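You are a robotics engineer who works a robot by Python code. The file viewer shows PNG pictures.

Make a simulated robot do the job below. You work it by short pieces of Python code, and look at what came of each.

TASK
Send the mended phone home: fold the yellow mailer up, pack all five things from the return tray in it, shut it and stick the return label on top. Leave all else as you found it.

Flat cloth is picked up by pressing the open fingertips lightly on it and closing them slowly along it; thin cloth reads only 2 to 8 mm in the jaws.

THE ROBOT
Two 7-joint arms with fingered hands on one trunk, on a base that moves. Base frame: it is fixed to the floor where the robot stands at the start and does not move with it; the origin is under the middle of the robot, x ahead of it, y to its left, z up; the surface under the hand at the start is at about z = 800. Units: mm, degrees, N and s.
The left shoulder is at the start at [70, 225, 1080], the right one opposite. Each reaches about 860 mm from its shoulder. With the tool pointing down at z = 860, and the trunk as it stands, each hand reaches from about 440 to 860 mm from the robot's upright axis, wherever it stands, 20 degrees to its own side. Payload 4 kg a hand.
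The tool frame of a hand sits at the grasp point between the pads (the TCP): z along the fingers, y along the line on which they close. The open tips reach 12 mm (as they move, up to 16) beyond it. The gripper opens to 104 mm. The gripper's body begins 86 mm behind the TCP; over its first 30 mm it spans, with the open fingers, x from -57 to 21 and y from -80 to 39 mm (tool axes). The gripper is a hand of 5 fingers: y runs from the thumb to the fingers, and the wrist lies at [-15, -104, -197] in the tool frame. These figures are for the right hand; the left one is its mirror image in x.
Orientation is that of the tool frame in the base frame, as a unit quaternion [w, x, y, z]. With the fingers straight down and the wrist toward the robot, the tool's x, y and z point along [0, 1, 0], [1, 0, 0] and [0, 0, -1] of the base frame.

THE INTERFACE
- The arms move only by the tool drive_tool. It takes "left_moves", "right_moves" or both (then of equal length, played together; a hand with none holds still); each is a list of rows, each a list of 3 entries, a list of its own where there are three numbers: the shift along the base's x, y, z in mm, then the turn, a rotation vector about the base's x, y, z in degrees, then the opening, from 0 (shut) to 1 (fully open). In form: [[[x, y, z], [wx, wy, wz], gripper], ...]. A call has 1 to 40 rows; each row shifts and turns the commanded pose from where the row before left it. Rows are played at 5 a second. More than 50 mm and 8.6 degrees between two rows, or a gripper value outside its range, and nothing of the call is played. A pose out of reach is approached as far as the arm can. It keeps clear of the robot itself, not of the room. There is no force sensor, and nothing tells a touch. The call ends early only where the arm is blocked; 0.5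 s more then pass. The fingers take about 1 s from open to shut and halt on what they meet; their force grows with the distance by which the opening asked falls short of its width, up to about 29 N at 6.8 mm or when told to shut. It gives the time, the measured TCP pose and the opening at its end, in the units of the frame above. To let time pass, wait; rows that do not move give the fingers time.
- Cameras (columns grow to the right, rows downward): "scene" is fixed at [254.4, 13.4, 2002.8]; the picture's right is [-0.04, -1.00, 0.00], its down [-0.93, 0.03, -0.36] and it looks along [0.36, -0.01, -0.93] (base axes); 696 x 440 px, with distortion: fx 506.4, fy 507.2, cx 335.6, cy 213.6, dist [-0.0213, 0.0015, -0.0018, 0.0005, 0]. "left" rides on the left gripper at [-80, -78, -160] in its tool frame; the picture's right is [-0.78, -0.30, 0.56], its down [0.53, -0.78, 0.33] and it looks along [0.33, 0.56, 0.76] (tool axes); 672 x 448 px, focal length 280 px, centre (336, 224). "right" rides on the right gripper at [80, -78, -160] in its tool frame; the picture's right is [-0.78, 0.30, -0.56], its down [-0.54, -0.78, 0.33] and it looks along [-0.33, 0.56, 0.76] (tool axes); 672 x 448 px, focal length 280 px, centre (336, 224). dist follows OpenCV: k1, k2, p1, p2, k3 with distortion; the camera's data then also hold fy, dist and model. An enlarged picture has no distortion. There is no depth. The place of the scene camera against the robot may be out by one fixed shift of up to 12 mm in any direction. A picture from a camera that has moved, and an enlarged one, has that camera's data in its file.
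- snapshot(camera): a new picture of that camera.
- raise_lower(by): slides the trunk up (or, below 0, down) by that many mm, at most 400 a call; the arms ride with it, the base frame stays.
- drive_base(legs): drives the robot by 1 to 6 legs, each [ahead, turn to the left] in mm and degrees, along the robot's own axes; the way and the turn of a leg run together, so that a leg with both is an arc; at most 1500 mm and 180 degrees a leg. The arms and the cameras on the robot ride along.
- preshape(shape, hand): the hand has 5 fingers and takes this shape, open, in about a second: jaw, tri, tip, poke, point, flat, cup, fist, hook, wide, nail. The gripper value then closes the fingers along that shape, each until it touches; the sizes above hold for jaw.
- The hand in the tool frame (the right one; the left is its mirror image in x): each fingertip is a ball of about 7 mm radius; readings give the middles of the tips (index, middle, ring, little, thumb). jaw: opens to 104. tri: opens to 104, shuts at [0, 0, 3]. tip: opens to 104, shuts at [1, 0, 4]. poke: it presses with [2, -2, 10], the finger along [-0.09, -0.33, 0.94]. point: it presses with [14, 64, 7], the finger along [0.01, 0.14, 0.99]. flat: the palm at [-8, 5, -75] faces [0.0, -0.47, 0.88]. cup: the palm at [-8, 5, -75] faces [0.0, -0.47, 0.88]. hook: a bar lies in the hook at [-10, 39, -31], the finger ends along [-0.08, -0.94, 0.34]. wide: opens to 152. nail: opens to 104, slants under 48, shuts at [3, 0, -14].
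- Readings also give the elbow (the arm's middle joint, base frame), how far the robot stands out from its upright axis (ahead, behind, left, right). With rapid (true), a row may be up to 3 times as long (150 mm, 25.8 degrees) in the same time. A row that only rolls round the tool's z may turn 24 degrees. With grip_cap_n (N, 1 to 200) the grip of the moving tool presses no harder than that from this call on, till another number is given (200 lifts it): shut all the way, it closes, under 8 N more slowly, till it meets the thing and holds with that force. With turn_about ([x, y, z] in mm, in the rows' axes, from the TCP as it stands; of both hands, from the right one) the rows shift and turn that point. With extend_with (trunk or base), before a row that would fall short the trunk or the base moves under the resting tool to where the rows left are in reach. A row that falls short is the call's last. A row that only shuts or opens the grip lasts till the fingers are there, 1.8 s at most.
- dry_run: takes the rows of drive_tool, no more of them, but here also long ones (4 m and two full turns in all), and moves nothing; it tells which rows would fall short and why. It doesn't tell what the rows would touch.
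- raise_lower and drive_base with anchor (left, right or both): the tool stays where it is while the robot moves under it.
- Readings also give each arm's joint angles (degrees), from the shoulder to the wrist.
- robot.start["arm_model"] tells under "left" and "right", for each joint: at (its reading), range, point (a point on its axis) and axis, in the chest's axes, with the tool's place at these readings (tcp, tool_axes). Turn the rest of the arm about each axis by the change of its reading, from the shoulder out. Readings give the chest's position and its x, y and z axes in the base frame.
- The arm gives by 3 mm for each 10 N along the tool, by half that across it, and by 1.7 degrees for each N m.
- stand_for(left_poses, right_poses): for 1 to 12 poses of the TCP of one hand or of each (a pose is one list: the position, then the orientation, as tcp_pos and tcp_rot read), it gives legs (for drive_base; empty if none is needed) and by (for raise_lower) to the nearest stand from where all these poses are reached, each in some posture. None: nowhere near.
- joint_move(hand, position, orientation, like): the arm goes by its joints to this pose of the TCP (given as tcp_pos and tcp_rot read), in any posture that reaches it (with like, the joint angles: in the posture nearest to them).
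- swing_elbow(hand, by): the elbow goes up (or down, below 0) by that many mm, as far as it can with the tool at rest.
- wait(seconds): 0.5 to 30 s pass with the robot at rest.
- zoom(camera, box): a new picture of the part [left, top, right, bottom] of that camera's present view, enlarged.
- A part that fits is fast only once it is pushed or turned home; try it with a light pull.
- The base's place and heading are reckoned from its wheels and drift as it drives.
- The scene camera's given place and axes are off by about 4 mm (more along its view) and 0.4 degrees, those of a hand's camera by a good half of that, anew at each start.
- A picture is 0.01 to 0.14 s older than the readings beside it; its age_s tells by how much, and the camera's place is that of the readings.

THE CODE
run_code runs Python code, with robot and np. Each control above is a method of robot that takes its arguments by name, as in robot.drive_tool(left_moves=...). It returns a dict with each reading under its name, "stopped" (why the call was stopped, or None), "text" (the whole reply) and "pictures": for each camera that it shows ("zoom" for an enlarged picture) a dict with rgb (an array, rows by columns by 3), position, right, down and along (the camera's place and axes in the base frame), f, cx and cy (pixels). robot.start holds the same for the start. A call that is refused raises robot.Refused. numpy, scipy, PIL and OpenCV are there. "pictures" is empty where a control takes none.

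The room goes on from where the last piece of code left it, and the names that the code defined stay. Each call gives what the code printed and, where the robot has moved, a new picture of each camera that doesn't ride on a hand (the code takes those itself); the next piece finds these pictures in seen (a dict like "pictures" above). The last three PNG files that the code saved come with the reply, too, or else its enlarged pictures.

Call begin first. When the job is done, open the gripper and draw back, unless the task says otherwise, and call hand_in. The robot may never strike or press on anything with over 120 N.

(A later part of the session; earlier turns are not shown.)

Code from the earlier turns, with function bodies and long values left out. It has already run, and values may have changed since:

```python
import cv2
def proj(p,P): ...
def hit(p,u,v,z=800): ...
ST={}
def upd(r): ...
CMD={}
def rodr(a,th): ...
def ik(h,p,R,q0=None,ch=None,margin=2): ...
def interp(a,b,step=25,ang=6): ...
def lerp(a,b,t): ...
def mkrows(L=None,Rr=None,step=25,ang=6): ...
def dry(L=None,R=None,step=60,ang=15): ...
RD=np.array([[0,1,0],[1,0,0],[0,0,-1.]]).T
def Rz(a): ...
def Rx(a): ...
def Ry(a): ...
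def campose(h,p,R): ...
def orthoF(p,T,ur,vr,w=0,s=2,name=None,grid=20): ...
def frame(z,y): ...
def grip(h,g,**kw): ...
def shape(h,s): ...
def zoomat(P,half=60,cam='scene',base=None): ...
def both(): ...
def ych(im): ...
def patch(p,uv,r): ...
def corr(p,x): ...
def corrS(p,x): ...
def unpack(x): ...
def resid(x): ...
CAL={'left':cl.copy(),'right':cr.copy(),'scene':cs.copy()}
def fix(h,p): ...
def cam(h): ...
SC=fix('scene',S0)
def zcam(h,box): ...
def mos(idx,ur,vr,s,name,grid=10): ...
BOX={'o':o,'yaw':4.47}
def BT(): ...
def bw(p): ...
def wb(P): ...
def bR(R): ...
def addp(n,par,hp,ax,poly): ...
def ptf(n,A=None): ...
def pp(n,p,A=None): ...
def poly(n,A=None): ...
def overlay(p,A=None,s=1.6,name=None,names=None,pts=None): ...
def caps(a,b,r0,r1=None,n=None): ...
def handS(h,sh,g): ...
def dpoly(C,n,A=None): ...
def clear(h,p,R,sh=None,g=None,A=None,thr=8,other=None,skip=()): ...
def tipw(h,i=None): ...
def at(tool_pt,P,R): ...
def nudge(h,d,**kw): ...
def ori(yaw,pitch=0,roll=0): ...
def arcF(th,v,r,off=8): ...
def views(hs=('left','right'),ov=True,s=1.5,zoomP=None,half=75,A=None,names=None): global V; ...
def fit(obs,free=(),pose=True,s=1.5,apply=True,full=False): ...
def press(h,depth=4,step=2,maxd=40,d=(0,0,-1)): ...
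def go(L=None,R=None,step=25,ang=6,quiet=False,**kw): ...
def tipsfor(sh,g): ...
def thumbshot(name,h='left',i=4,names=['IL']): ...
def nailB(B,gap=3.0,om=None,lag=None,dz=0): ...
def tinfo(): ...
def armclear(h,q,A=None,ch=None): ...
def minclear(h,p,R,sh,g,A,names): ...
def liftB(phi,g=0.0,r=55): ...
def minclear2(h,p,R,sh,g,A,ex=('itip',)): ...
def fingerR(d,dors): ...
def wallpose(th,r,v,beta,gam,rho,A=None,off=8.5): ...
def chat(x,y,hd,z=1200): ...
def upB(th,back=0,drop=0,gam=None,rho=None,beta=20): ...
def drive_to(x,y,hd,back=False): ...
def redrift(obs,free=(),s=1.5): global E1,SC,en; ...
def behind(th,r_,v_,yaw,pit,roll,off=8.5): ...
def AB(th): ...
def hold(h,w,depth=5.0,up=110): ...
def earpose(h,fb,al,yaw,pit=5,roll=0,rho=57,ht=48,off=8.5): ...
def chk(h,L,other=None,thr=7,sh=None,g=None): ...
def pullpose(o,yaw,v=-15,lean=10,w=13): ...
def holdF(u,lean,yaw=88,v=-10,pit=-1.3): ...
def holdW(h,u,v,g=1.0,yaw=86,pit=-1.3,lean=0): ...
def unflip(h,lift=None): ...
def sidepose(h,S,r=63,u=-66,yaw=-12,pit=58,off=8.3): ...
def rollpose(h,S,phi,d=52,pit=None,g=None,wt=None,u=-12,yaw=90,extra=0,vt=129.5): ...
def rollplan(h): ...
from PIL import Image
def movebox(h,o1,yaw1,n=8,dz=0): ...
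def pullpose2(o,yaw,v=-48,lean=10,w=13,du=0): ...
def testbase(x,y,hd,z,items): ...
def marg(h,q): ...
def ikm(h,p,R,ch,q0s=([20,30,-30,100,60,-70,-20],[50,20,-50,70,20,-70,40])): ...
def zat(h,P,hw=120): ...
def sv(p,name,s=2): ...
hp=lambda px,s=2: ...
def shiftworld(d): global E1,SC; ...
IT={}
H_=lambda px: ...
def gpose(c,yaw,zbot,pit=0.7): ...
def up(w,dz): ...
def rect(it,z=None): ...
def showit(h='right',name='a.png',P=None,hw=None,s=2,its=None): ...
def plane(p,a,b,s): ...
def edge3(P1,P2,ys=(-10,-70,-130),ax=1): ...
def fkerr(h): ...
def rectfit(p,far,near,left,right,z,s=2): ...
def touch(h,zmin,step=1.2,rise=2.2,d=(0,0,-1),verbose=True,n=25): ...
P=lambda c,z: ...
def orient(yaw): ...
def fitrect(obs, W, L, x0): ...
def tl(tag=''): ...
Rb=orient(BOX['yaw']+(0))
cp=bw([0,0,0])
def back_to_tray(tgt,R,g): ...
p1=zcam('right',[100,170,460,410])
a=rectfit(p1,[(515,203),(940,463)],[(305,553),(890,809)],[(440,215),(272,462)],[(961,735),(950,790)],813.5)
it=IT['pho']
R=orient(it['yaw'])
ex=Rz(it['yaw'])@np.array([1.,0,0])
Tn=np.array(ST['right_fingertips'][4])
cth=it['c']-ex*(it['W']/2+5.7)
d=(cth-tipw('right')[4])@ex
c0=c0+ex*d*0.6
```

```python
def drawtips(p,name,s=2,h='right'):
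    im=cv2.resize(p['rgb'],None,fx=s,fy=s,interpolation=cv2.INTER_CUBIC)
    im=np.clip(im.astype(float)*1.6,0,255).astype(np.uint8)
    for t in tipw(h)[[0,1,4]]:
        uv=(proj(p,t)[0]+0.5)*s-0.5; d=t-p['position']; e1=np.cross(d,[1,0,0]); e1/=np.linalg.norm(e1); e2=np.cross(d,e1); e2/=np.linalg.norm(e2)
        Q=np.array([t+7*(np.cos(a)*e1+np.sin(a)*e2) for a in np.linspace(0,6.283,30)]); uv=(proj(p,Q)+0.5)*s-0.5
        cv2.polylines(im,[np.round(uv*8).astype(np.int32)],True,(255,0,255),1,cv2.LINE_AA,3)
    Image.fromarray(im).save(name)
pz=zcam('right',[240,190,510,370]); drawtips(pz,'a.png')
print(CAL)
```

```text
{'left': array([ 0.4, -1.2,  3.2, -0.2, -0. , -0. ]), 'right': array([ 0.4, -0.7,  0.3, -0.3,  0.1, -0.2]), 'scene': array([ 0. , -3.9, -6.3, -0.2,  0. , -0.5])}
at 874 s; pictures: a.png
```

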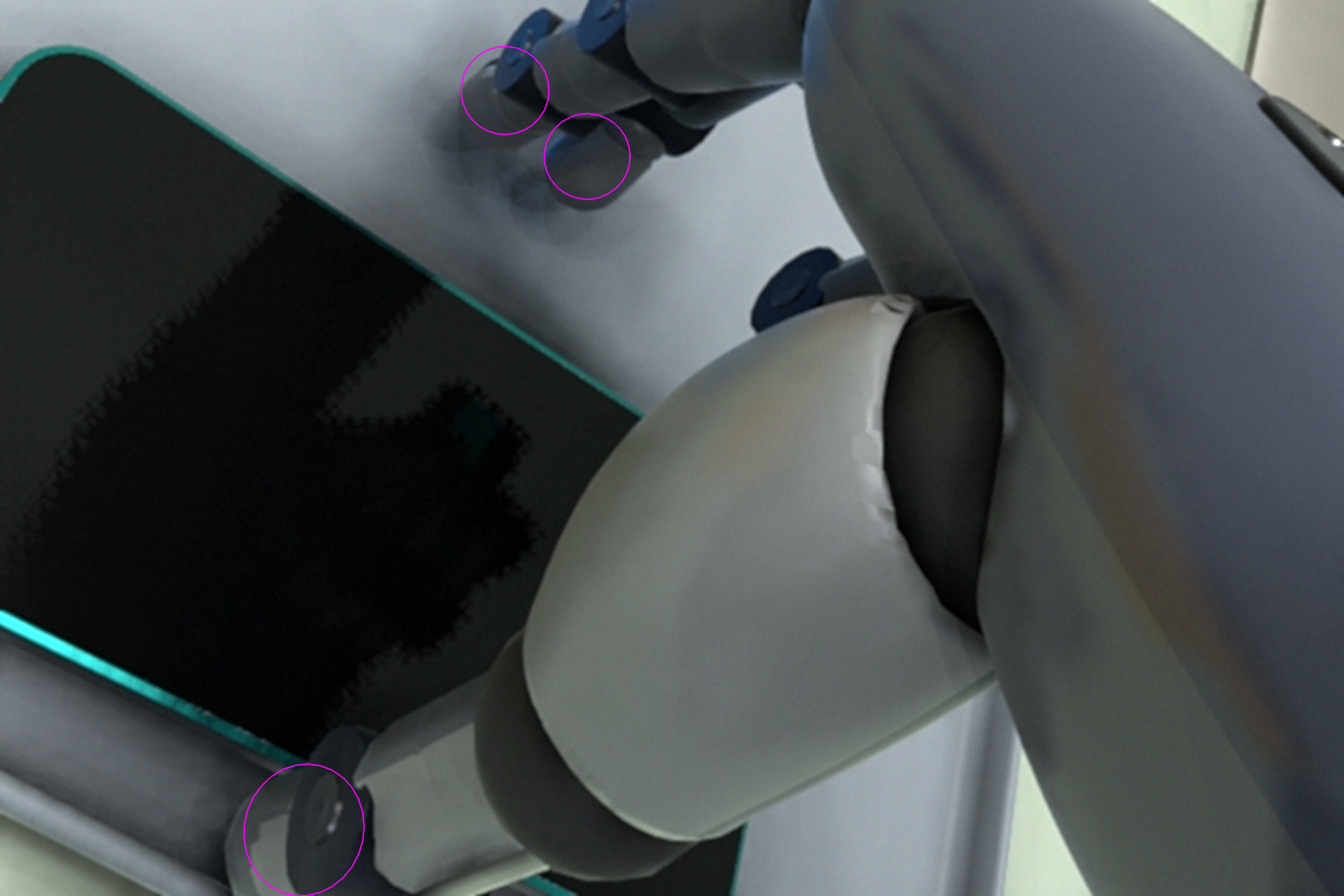

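```python
for i in range(12):
    e=fkerr('right')[2]
    dz=-1.2 if e<3.2 else 0
    if CMD['right'][0][2]+dz<812.8: dz=812.8-CMD['right'][0][2]
    nudge('right',ex*1.0+[0,0,dz],quiet=True); tl()
    if CMD['right'][0][2]<813 and fkerr('right')[2]<3.2: break
p=showit(hw=170,its=['pho'])
```

```text
cmd z 816.8 w 90.8 [[719.7, -52.7, 817.2], [720.1, -70.7, 816.9], [612.5, -68.8, 817.9]] [-1.6 -1.2  3.6]
 cmd z 816.8 w 91.8 [[719.8, -52.5, 817.1], [720.2, -70.5, 816.8], [612.6, -68.6, 817.8]] [-1.7 -1.   3.5]
 cmd z 816.8 w 91.7 [[719.9, -52.4, 817.3], [720.3, -70.4, 817.1], [612.7, -68.5, 818.0]] [-3.5 -1.1  3. ]
 cmd z 815.6 w 93.4 [[722.9, -53.9, 813.1], [723.2, -71.9, 812.8], [621.2, -68.7, 811.4]] [-0.5 -0.8 -0.1]
 cmd z 814.4 w 90.0 [[724.2, -55.0, 813.5], [724.5, -73.0, 813.1], [618.9, -70.8, 812.6]] [ 0.  -1.2 -0.2]
 cmd z 813.2 w 89.3 [[724.8, -54.6, 811.6], [724.7, -72.2, 811.5], [618.1, -70.7, 811.1]] [-0.3 -1.7  1.2]
 cmd z 812.8 w 92.8 [[726.2, -52.7, 812.3], [724.8, -70.5, 812.3], [619.4, -68.7, 811.5]] [ 0.5 -1.9  2.3]
at 880 s; pictures: scene, a.png
```

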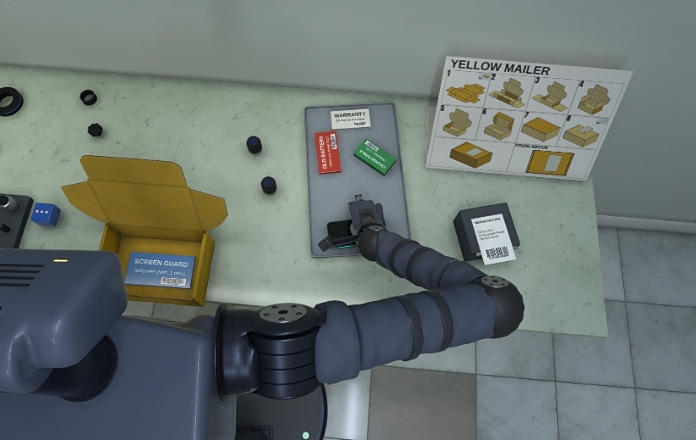

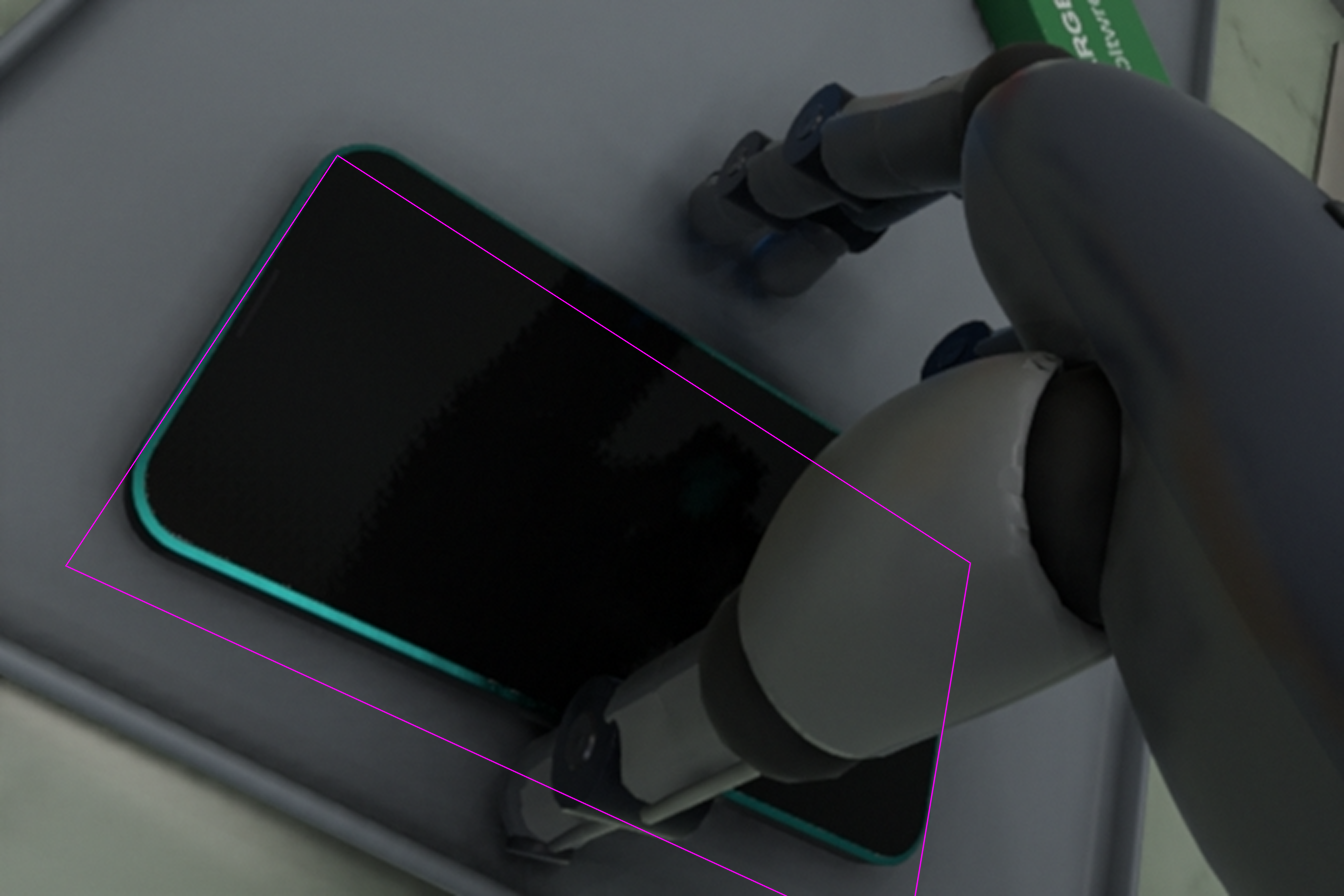

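```python
a=rectfit(p,[(395,153),(835,428)],[(175,556),(870,862)],[(320,165),(140,455)],[(938,740),(925,830)],813.5); print(a)
IT['pho'].update(a); it=IT['pho']; R=orient(it['yaw']); c0=it['c']+ex*0.5
go(R=[(P(CMD['right'][0],814.5),R)],quiet=True)
go(R=[(P(c0,814.5),R,0.77)],step=3,quiet=True); tl()
go(R=[(P(c0,812.8),R)],step=3,quiet=True); tl()
grip('right',0,grip_cap_n=10); tl('shut')
upd(robot.wait(seconds=0.7)); tl('wait')
p0=zcam('right',[130,140,490,380])
for dz in (2,2,3,5):
    nudge('right',np.array([0,0,float(dz)]),quiet=True); tl('up')
    if ST['right_width']<61: break
upd(robot.wait(seconds=2)); tl('wait')
p2=zcam('right',[130,140,490,380])
Image.fromarray(np.vstack([p0['rgb'],p2['rgb']])).resize((1008,1344)).save('a.png')
```

```text
{'c': array([660.6, -65.4, 813.5]), 'L': np.float64(145.59177298523315), 'W': np.float64(70.1395363645623), 'yaw': np.float64(5.367690577446735)}
 cmd z 814.5 w 77.2 [[699.8, -53.5, 811.8], [701.4, -71.6, 813.3], [617.5, -69.9, 812.1]] [-1.2 -0.6  1.6]
 cmd z 812.8 w 80.0 [[707.6, -52.3, 811.9], [710.4, -70.9, 811.2], [613.9, -70.2, 811.4]] [ 0.9 -1.   2. ]
shut cmd z 812.8 w 67.9 [[698.7, -51.8, 810.7], [703.0, -70.6, 811.1], [616.8, -69.7, 812.8]] [-1.6 -0.9  2.7]
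wait cmd z 812.8 w 64.7 [[698.0, -52.2, 811.1], [699.5, -69.5, 811.2], [618.3, -69.4, 811.7]] [-1.6 -1.4  3. ]
up cmd z 814.8 w 64.1 [[698.4, -52.6, 811.2], [699.9, -69.9, 811.3], [618.7, -68.9, 812.6]] [-1.8 -1.7  0.6]
up cmd z 816.8 w 64.1 [[698.6, -55.3, 812.9], [700.1, -72.6, 813.1], [618.9, -71.6, 814.0]] [-1.1 -0.6  0.6]
up cmd z 819.8 w 64.1 [[698.5, -53.3, 816.3], [700.0, -70.6, 816.4], [618.8, -69.6, 817.5]] [-0.5 -0.1  0.8]
up cmd z 824.8 w 64.1 [[698.7, -53.1, 821.8], [700.2, -70.4, 822.0], [619.0, -69.4, 822.9]] [-0.8  0.5  1.3]
wait cmd z 824.8 w 64.1 [[698.8, -53.0, 821.5], [700.3, -70.3, 821.7], [619.1, -69.3, 822.6]] [-0.9  0.6  1.2]
at 891 s; pictures: scene, a.png
```

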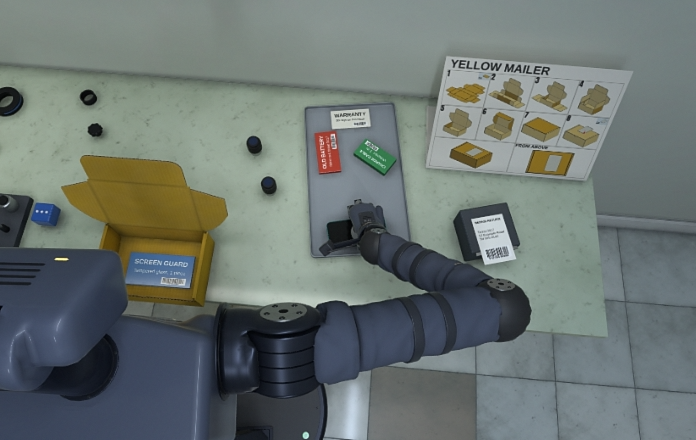

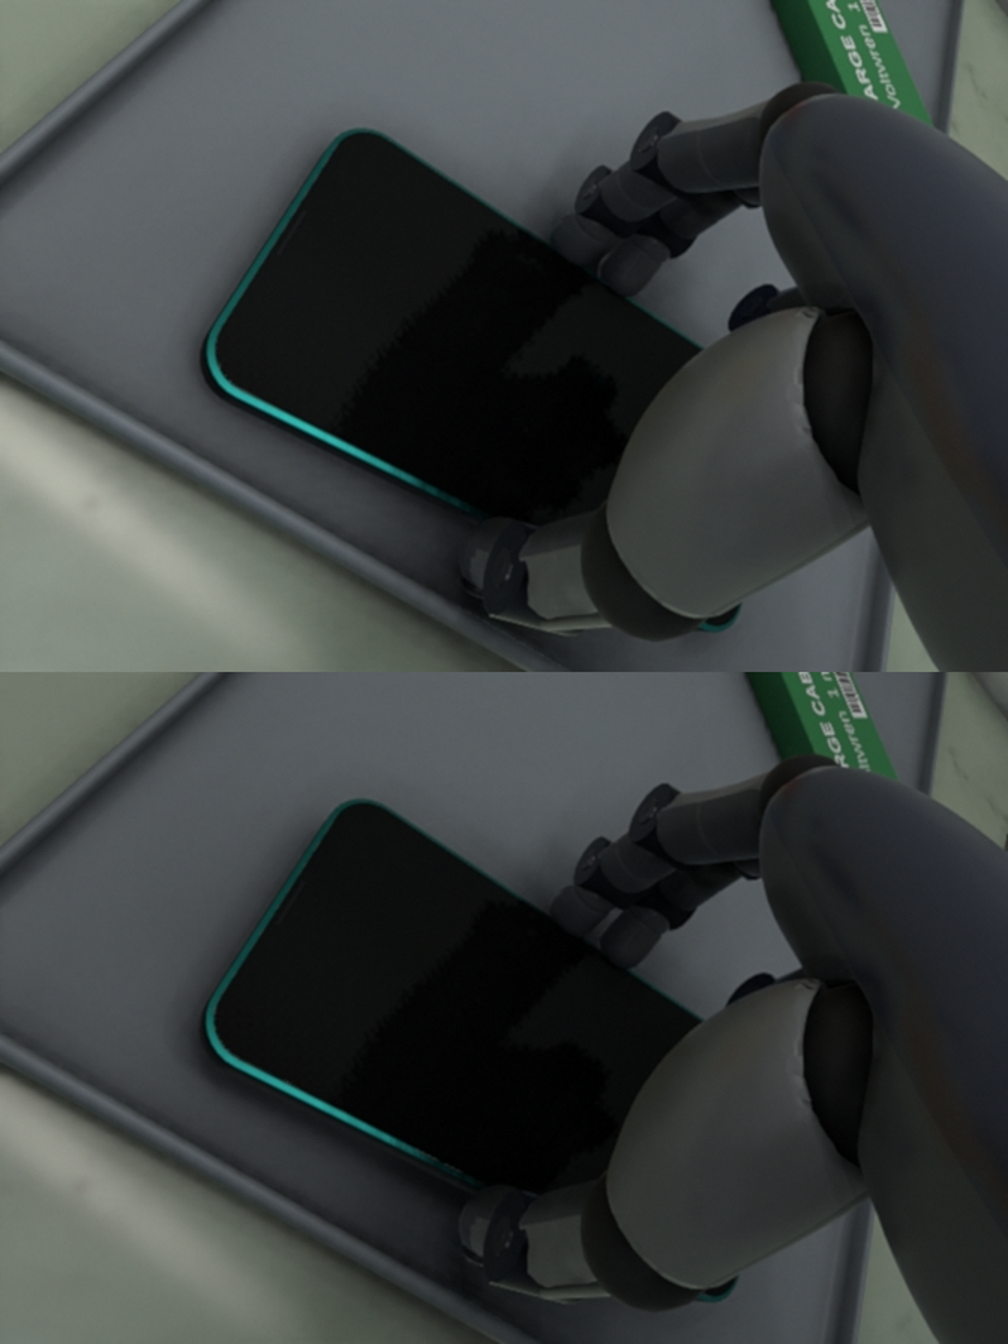

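```python
p,R=CMD['right']
go(R=[(p+[15,0,0],R),(p+[15,0,6],R),(p+[15,0,-1],R),(p+[30,10,4],R),(p+[30,-5,4],R)],step=15,quiet=True); tl()
p3=zcam('right',[130,140,490,380])
ok=abs(ST['right_width']-64.1)<1.5
Rb=orient(BOX['yaw'])
def carry(R,first=None,zc=914.8,wmin=55):
    p=CMD['right'][0]
    path=([(P(p,845),R)] if p[2]<845 else [])+(first or [])+[(np.array([680,0,870.]),R if first is None else first[-1][1]),(np.array([650,90,893.]),Rb),(P(bw([5,-215,0]),zc),Rb),(P(bw([0,0,0]),zc),Rb)]
    for w in path:
        go(R=[w],step=10,ang=2.5,quiet=True)
        if ST['right_width']<wmin: print('LOST?'); break
    tl()
if ok: carry(R,zc=908)
p4=zcam('right',[130,140,490,380])
Image.fromarray(np.vstack([p3['rgb'],p4['rgb']])).resize((1008,1344)).save('a.png')
```

```text
cmd z 828.8 w 64.1 [[730.6, -57.0, 825.8], [732.1, -74.3, 825.9], [650.9, -73.3, 827.0]] [0.5 0.3 1.8]
LOST?
 cmd z 870.0 w 42.3 [[705.0, 10.7, 867.1], [706.3, -6.9, 868.0], [659.2, -1.2, 868.5]] [-0.9 -1.6  0.7]
at 898 s; pictures: scene, a.png
```

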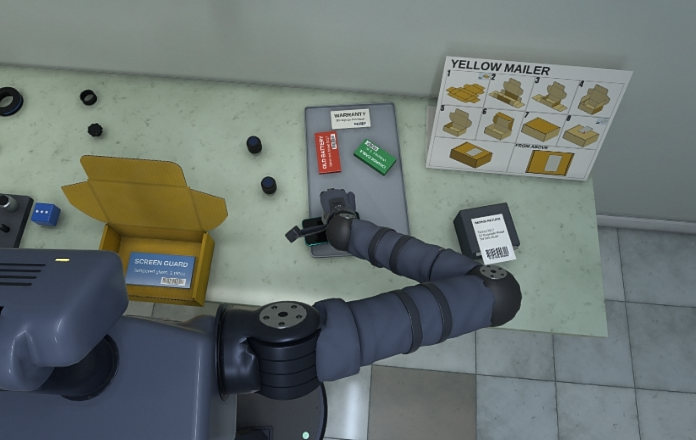

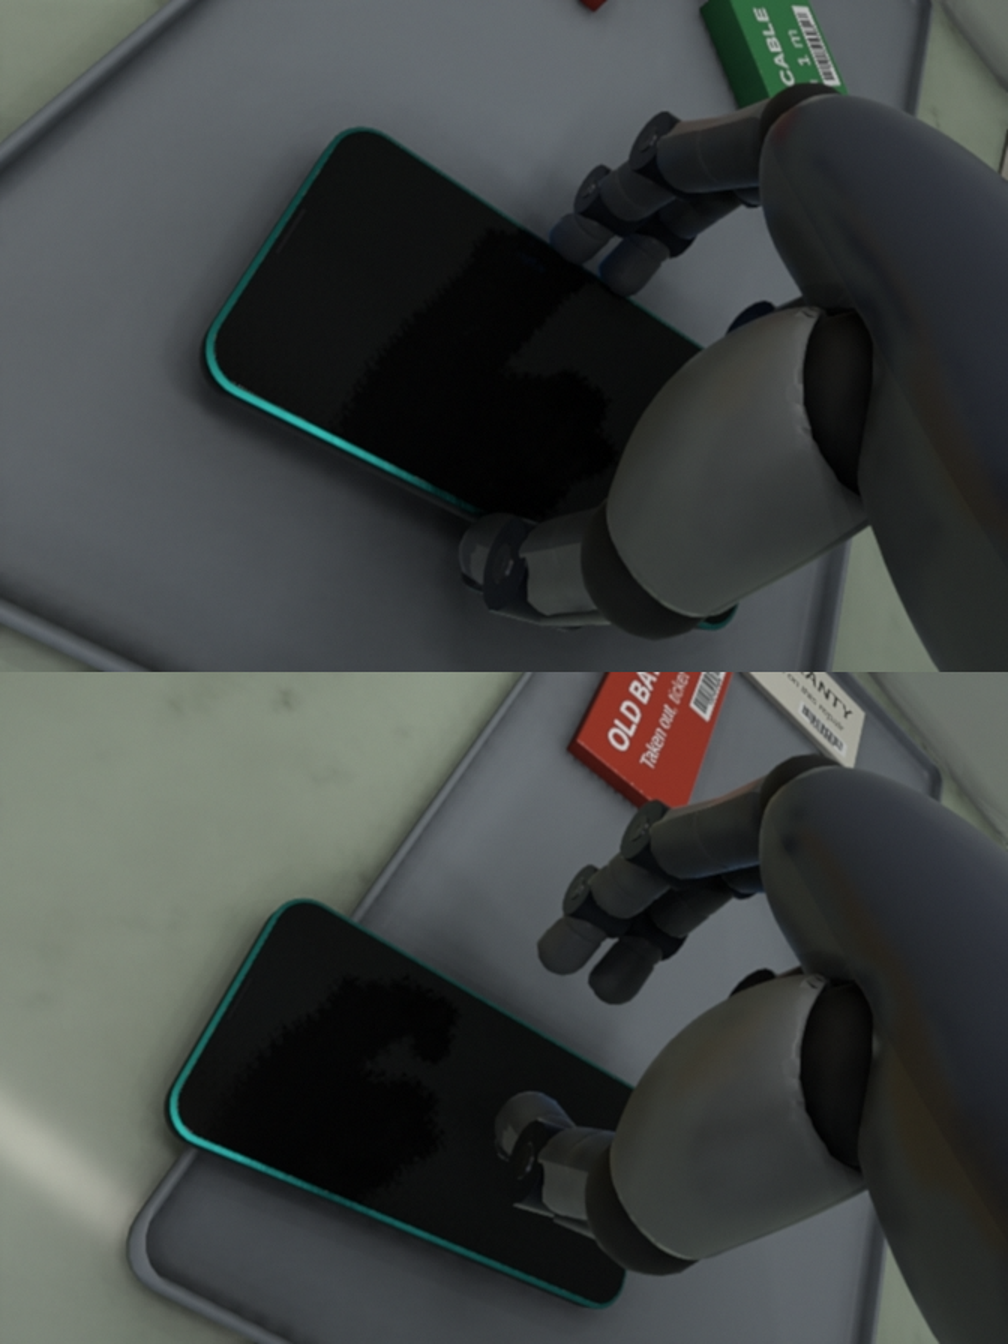

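```python
grip('right',0.88,grip_cap_n=25)
go(R=[(np.array([700,-10,880.]),orient(0))],quiet=True)
p1=zcam('right',[100,190,460,430]); sv(p1,'a.png',2)
go(R=[(np.array([700,-170,940.]),orient(10))],quiet=True)
p2=zat('right',[680,0,815],130); sv(p2,'c.png',2)
z2=fix('scene',zoomat([680,0,815],40,base=SC)); sv(z2,'b.png',2)
```

```text
at 905 s; pictures: scene, a.png, c.png, b.png
```

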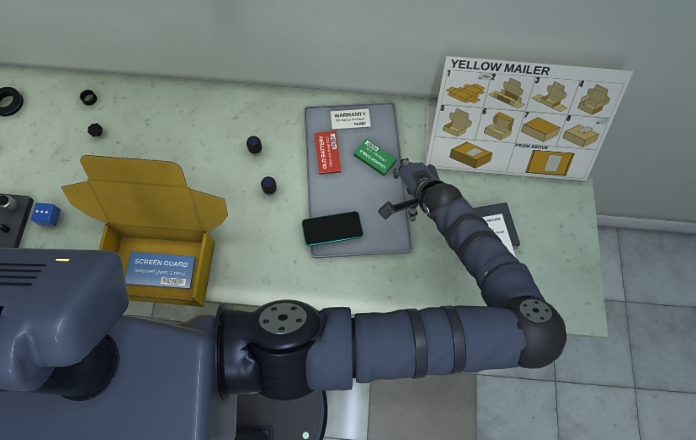

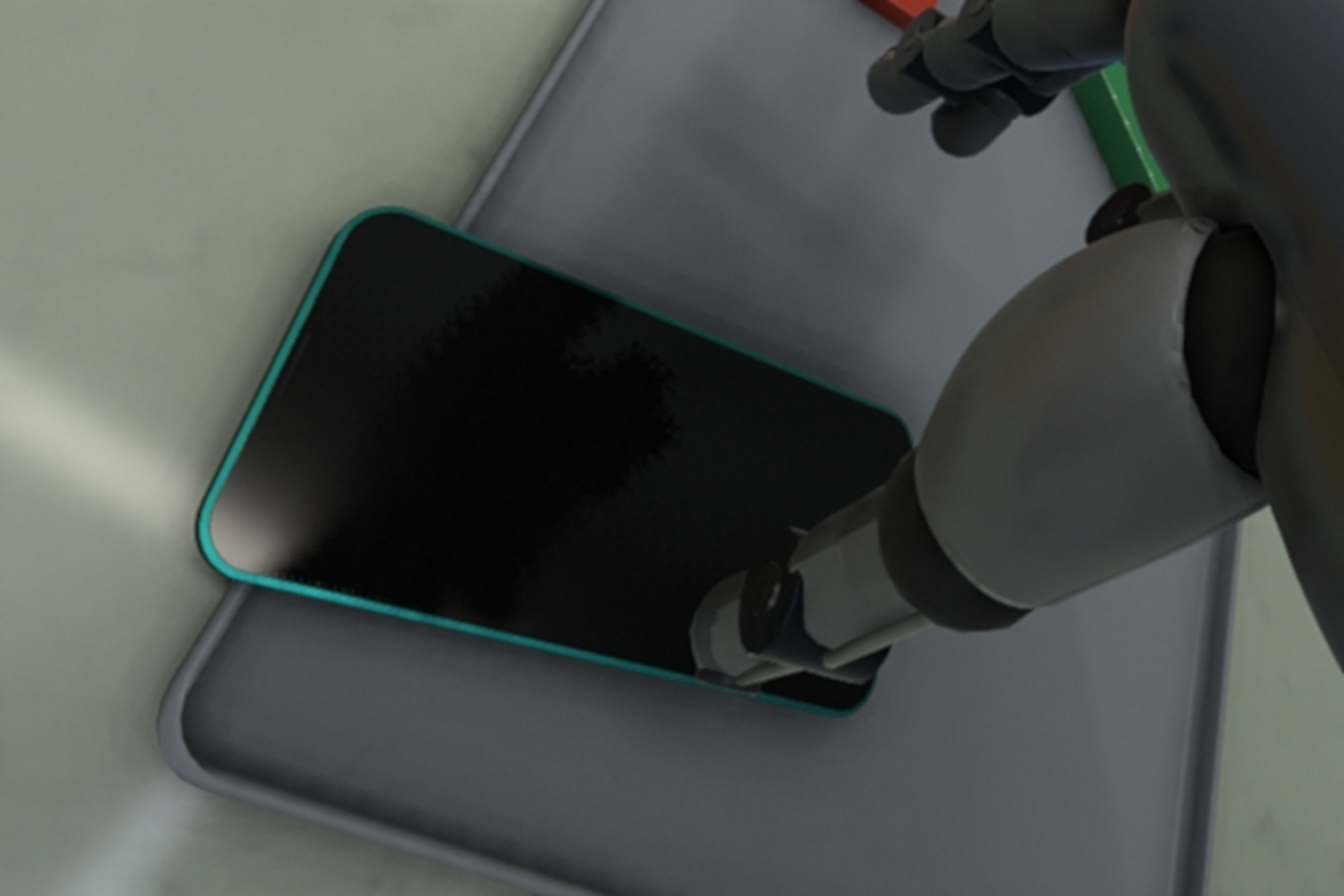

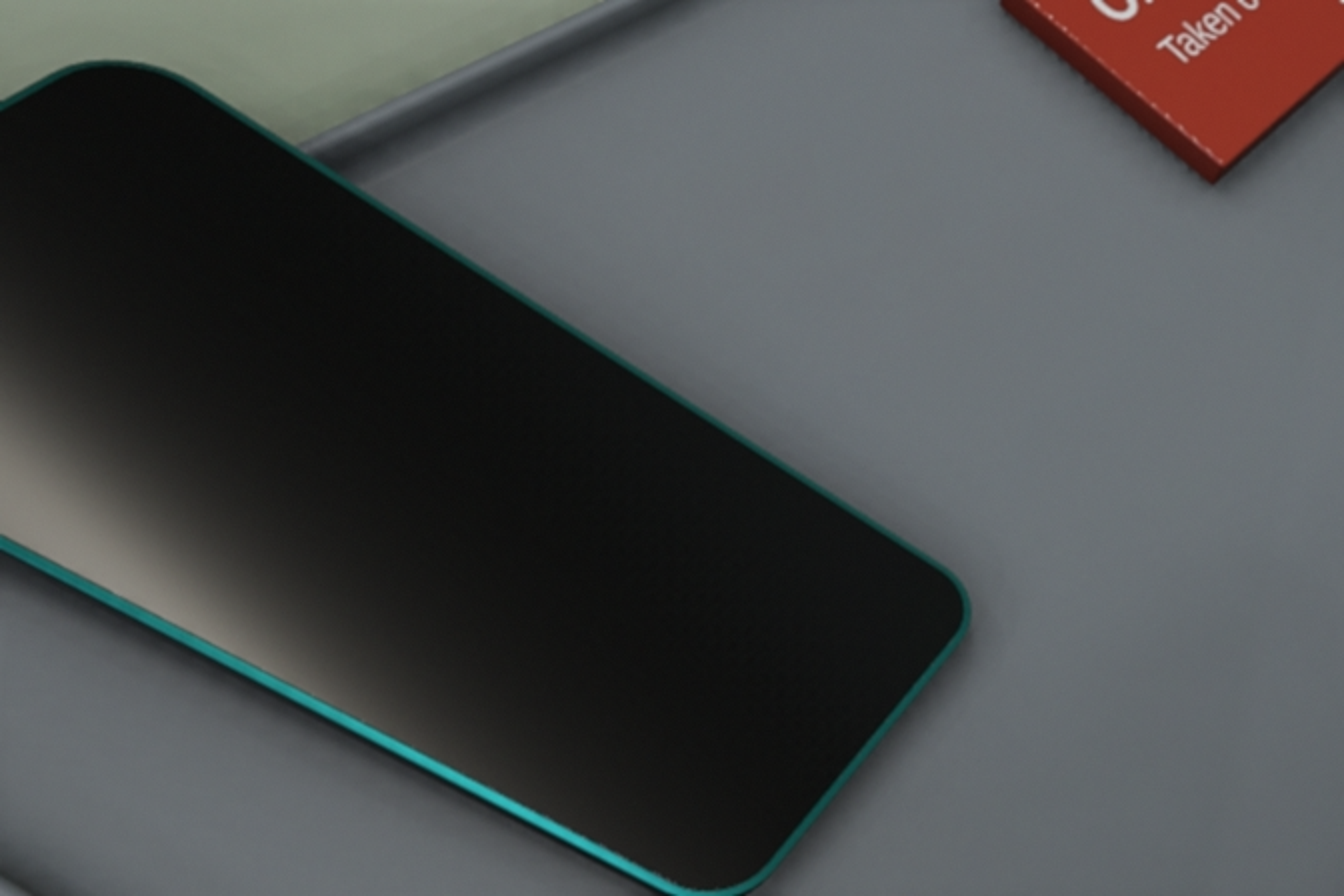

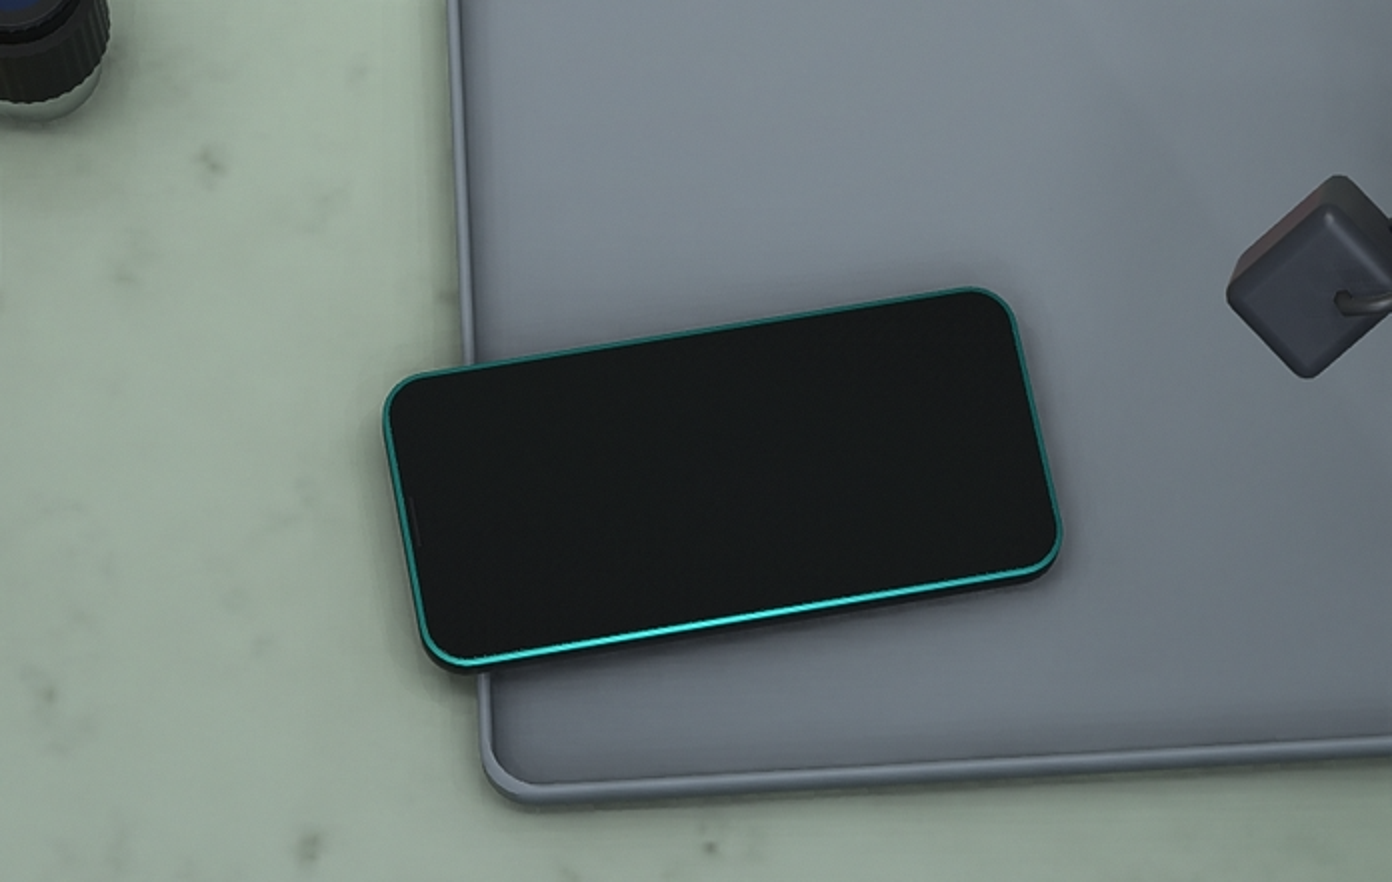

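```python
FAR=((1,1),(1,-1)); NEAR=((-1,1),(-1,-1)); LEFT=((1,1),(-1,1)); RIGHT=((1,-1),(-1,-1))
obs=[(p1,FAR,(420,214)),(p1,FAR,(885,407)),(p1,NEAR,(245,585)),(p1,NEAR,(820,714)),(p1,LEFT,(332,243)),(p1,LEFT,(203,503)),(p1,RIGHT,(888,655)),
(p2,FAR,(200,87)),(p2,FAR,(935,560)),(p2,NEAR,(5,553)),(p2,NEAR,(640,884)),(p2,RIGHT,(950,648)),(p2,RIGHT,(785,855)),(p2,LEFT,(20,92)),
(z2,FAR,(420,372)),(z2,FAR,(960,287)),(z2,NEAR,(480,666)),(z2,NEAR,(1020,577)),(z2,LEFT,(383,420)),(z2,LEFT,(418,620)),(z2,RIGHT,(1018,325)),(z2,RIGHT,(1062,520))]
c,Rp=fitrect(obs,70.2,145.8,[675,0,819,4,0,7])
print(Rp.round(3))
```

```text
[670.4  -4.  820.6   3.4   1.1   8.3] [1.3 1.5 0.9 0.5 0.4 0.5 0.6 0.4 0.3 0.4 0.1 0.7 0.2 0.5 1.1 1.3 0.4 0.6 0.7 0.6 0.3 0.3]
[[ 1.  -0.1  0. ]
 [ 0.1  1.  -0.1]
 [-0.   0.1  1. ]]
at 905 s; pictures: none, as the robot has not moved
```

```python
R=Rz(8.3)@Rx(3.4)@Ry(-0.7)@RD
c0=np.array([670.4,-4,0])
go(R=[(P(c0,880),R,0.84),(P(c0,835),R)],step=20,quiet=True); tl()
go(R=[(P(c0,815.3),R)],step=4,quiet=True); tl()
grip('right',0,grip_cap_n=20); tl('shut')
upd(robot.wait(seconds=0.7)); tl('wait')
p0=zcam('right',[130,140,490,380])
for dz in (3,3,4):
    nudge('right',np.array([0,0,float(dz)]),quiet=True); tl('up')
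    if ST['right_width']<61: break
p2=zcam('right',[130,140,490,380])
Image.fromarray(np.vstack([p0['rgb'],p2['rgb']])).resize((1008,1344)).save('a.png')
pz=zcam('right',[240,190,510,370]); drawtips(pz,'b.png')
```

```text
cmd z 835.0 w 87.8 [[718.1, 11.5, 831.6], [721.1, -6.0, 830.7], [617.2, -11.8, 830.2]] [ 0.1 -1.2 -0.4]
 cmd z 815.3 w 87.8 [[717.9, 12.1, 813.6], [720.9, -5.4, 812.7], [617.0, -11.2, 812.2]] [ 0.1 -1.2  0.9]
shut cmd z 815.3 w 63.3 [[708.0, 11.5, 813.6], [710.6, -6.7, 813.0], [631.8, -8.3, 813.0]] [-0.4 -1.3  0.5]
wait cmd z 815.3 w 62.2 [[707.8, 11.5, 813.5], [710.5, -6.7, 812.9], [631.7, -8.3, 813.1]] [ 0.3 -1.6  0.9]
up cmd z 818.3 w 61.8 [[708.1, 11.3, 814.6], [710.8, -6.9, 814.0], [632.0, -8.5, 814.2]] [-0.2 -0.8 -0.1]
up cmd z 821.3 w 61.8 [[708.6, 10.1, 817.1], [711.3, -8.1, 816.5], [632.5, -9.7, 816.7]] [ 0.1 -0.5  0. ]
up cmd z 825.3 w 61.8 [[708.5, 10.0, 823.8], [711.2, -8.2, 823.2], [632.4, -9.8, 823.4]] [ 0.4 -1.9  0.8]
at 917 s; pictures: scene, a.png, b.png
```

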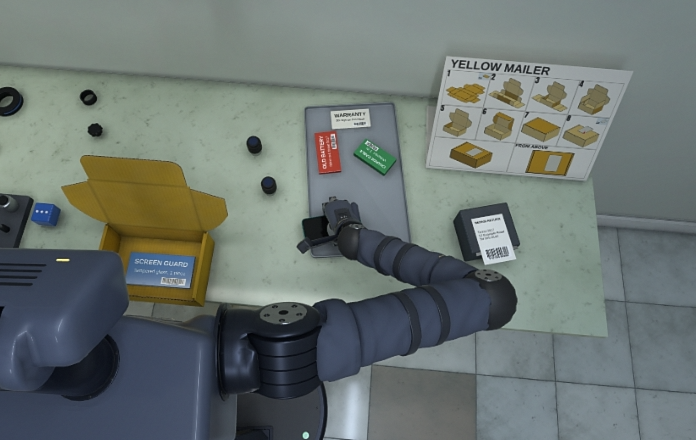

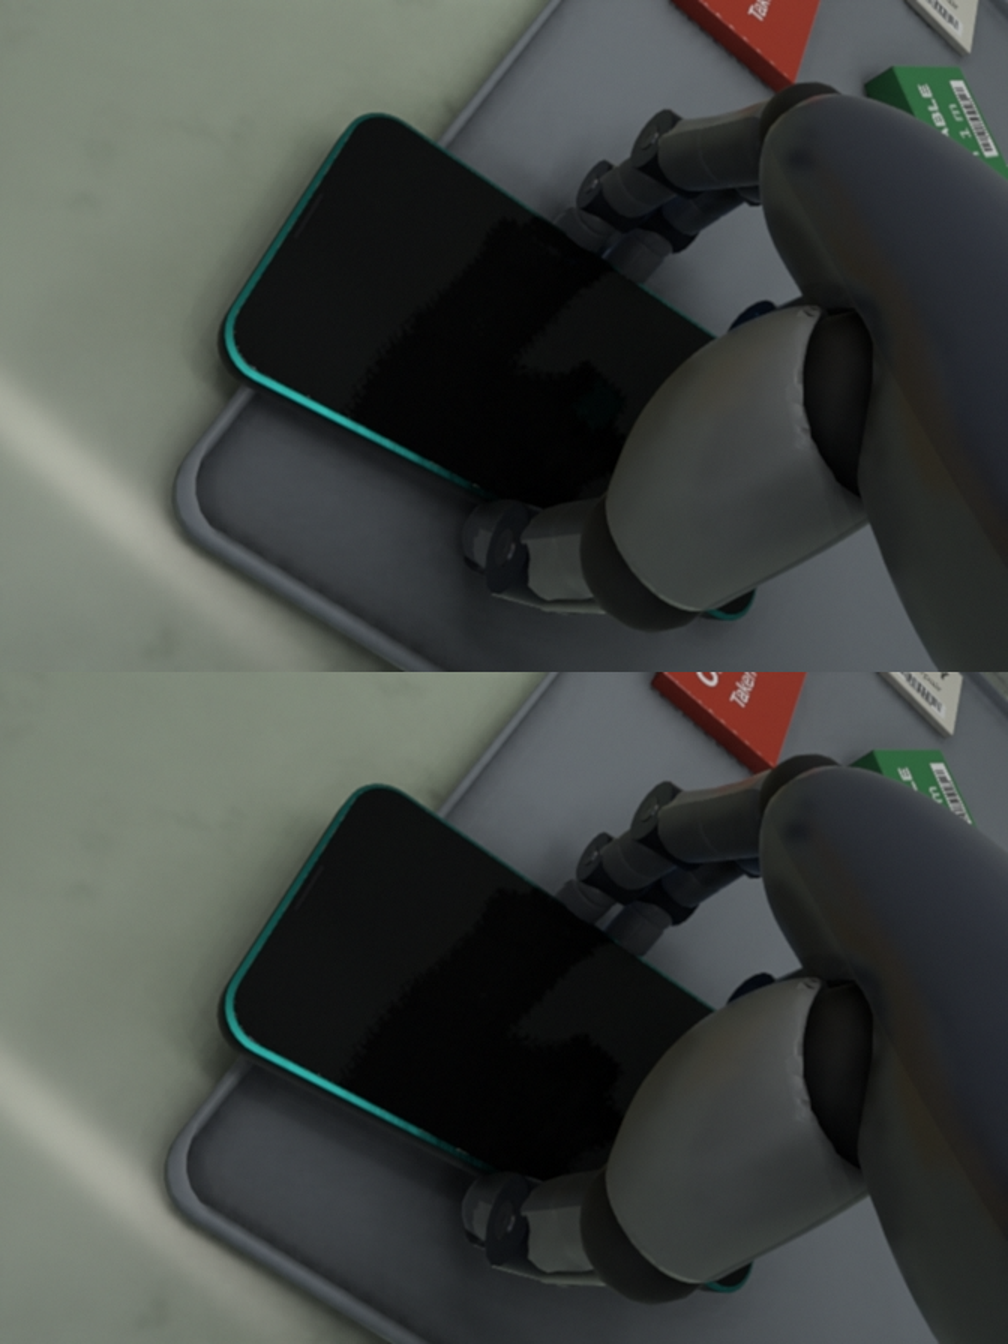

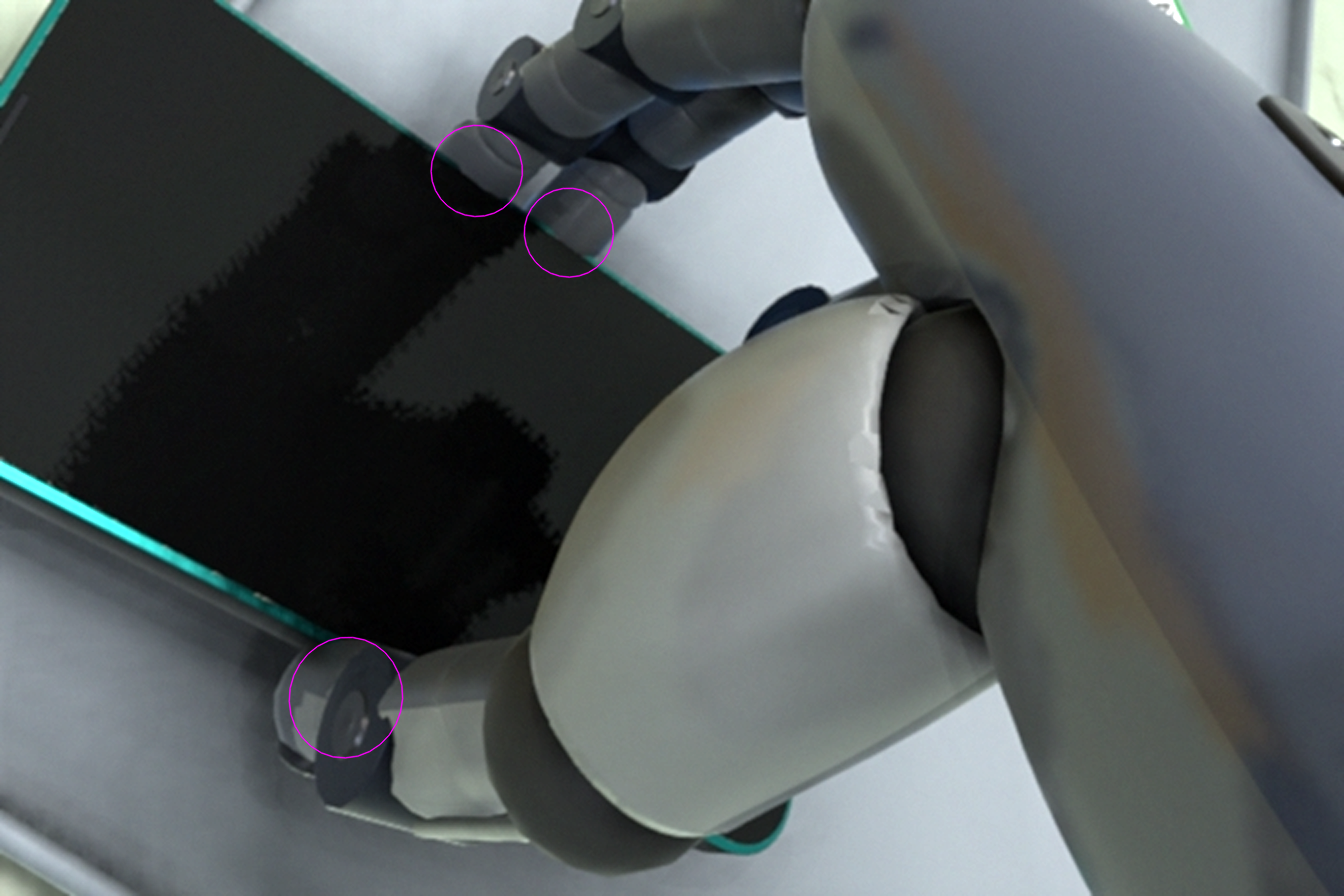

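```python
R0=orient(3)
go(R=[(np.array([680,-10,830.]),R),(np.array([700,-60,826.]),R0),(np.array([700,-60,821.]),R0)],step=8,ang=2,quiet=True); tl()
p=CMD['right'][0]
for k in range(3):
    go(R=[(p+[0,25,3],R0),(p+[0,-20,3],R0),(p+[20,0,12],R0),(p+[20,0,1],R0),(p+[20,0,12],R0),(p,R0)],step=30,quiet=True); tl()
    if ST['right_width']<58: break
upd(robot.wait(seconds=4)); tl()
p3=zcam('right',[130,140,490,380])
Image.fromarray(np.vstack([p2['rgb'],p3['rgb']])).resize((1008,1344)).save('a.png')
```

```text
cmd z 821.0 w 59.5 [[739.0, -50.1, 816.5], [740.0, -68.5, 816.9], [661.0, -63.1, 815.9]] [ 1.2 -1.7  0.3]
 cmd z 821.0 w 59.5 [[739.0, -47.4, 818.0], [740.0, -65.8, 818.4], [661.2, -61.0, 817.8]] [-0.6 -0.7  0.3]
 cmd z 821.0 w 59.5 [[739.8, -50.7, 818.4], [740.8, -69.1, 818.8], [662.0, -64.3, 818.2]] [ 0.7 -1.5  0.2]
 cmd z 821.0 w 59.7 [[738.0, -50.5, 818.4], [739.0, -68.9, 818.8], [660.2, -64.1, 818.2]] [-0.9 -1.7  0.9]
 cmd z 821.0 w 59.7 [[738.3, -50.6, 818.4], [739.3, -69.0, 818.8], [660.5, -64.2, 818.2]] [-0.2 -2.4  0.9]
at 931 s; pictures: scene, a.png
```

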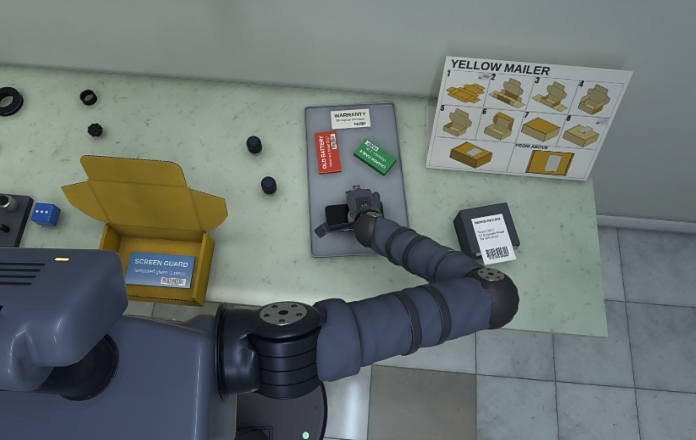

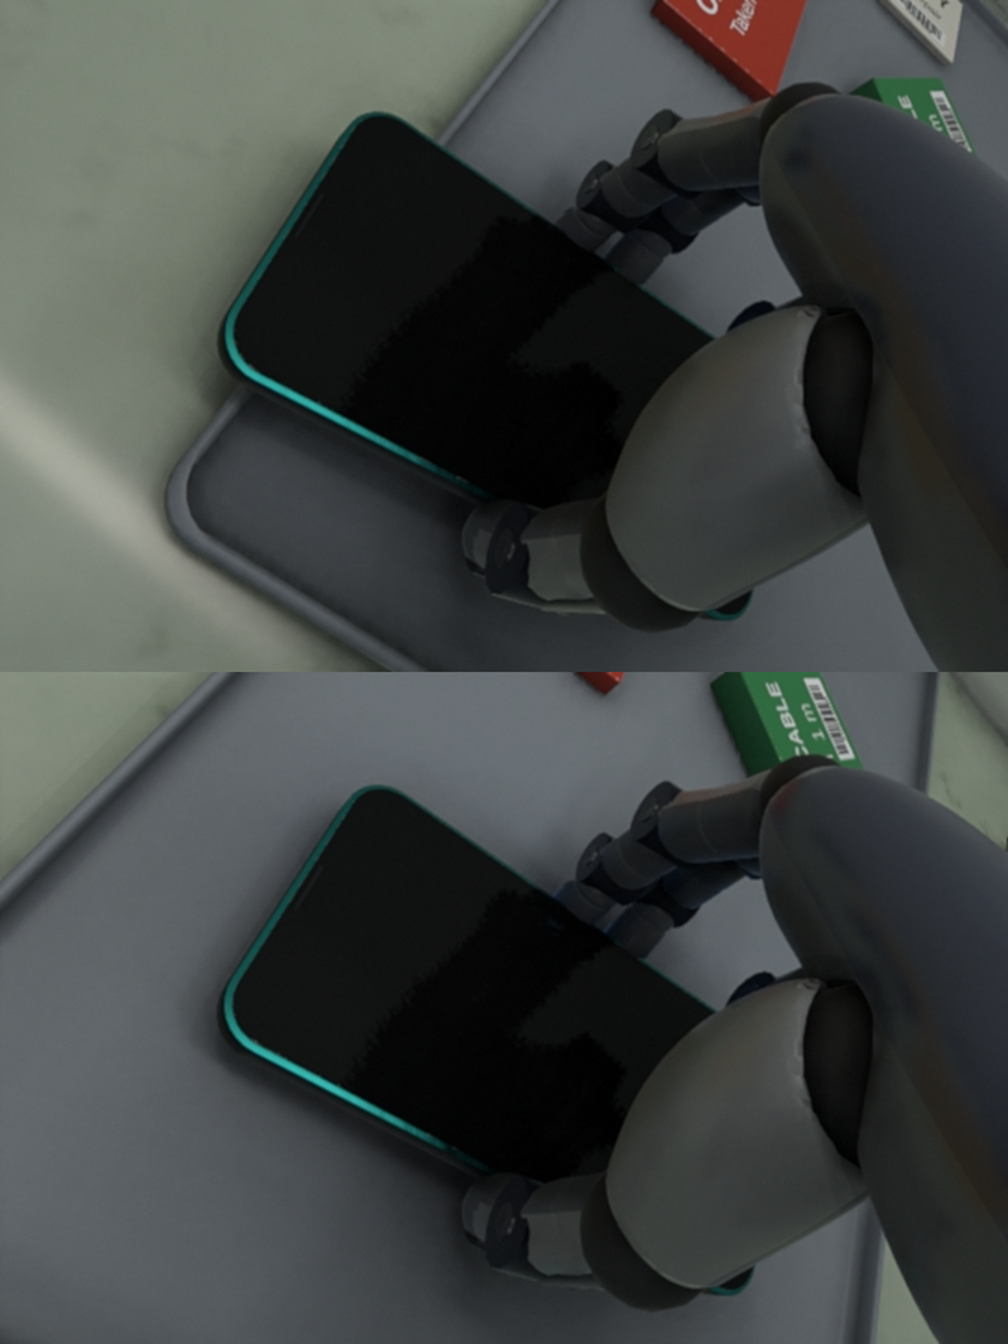

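```python
carry(R0,zc=903,wmin=55)
if ST['right_width']>55:
    cp=bw([0,0,0])
    go(R=[(P(cp,828),Rb)],step=7,quiet=True); tl()
    touch('right',812,rise=1.6); tl()
views(hs=('right',),zoomP=False)
```

```text
cmd z 903.0 w 59.8 [[629.1, 420.6, 899.9], [627.0, 402.7, 901.2], [549.0, 421.9, 899.9]] [-0.2 -3.2 -0.4]
 cmd z 828.0 w 59.8 [[629.5, 421.7, 825.5], [627.4, 403.8, 826.8], [550.0, 423.7, 826.8]] [ 0.6 -1.8  0.8]
touch [(828.0, 1.1), (826.8, 1.5), (825.6, 1.1), (824.4, 0.7), (823.2, 1.7), (822.0, 1.4), (820.8, 0.9), (819.6, 0.2), (818.4, 1.6), (817.2, 2.3), (816.0, 2.2), (814.8, 3.3)] tips [[629.1, 422.7, 814.0], [627.0, 404.8, 815.3], [549.6, 424.7, 815.5]]
 cmd z 814.8 w 59.8 [[629.1, 422.7, 814.0], [627.0, 404.8, 815.3], [549.6, 424.7, 815.5]] [ 0.6 -1.9  3.4]
at 955 s; pictures: scene, right.png
```

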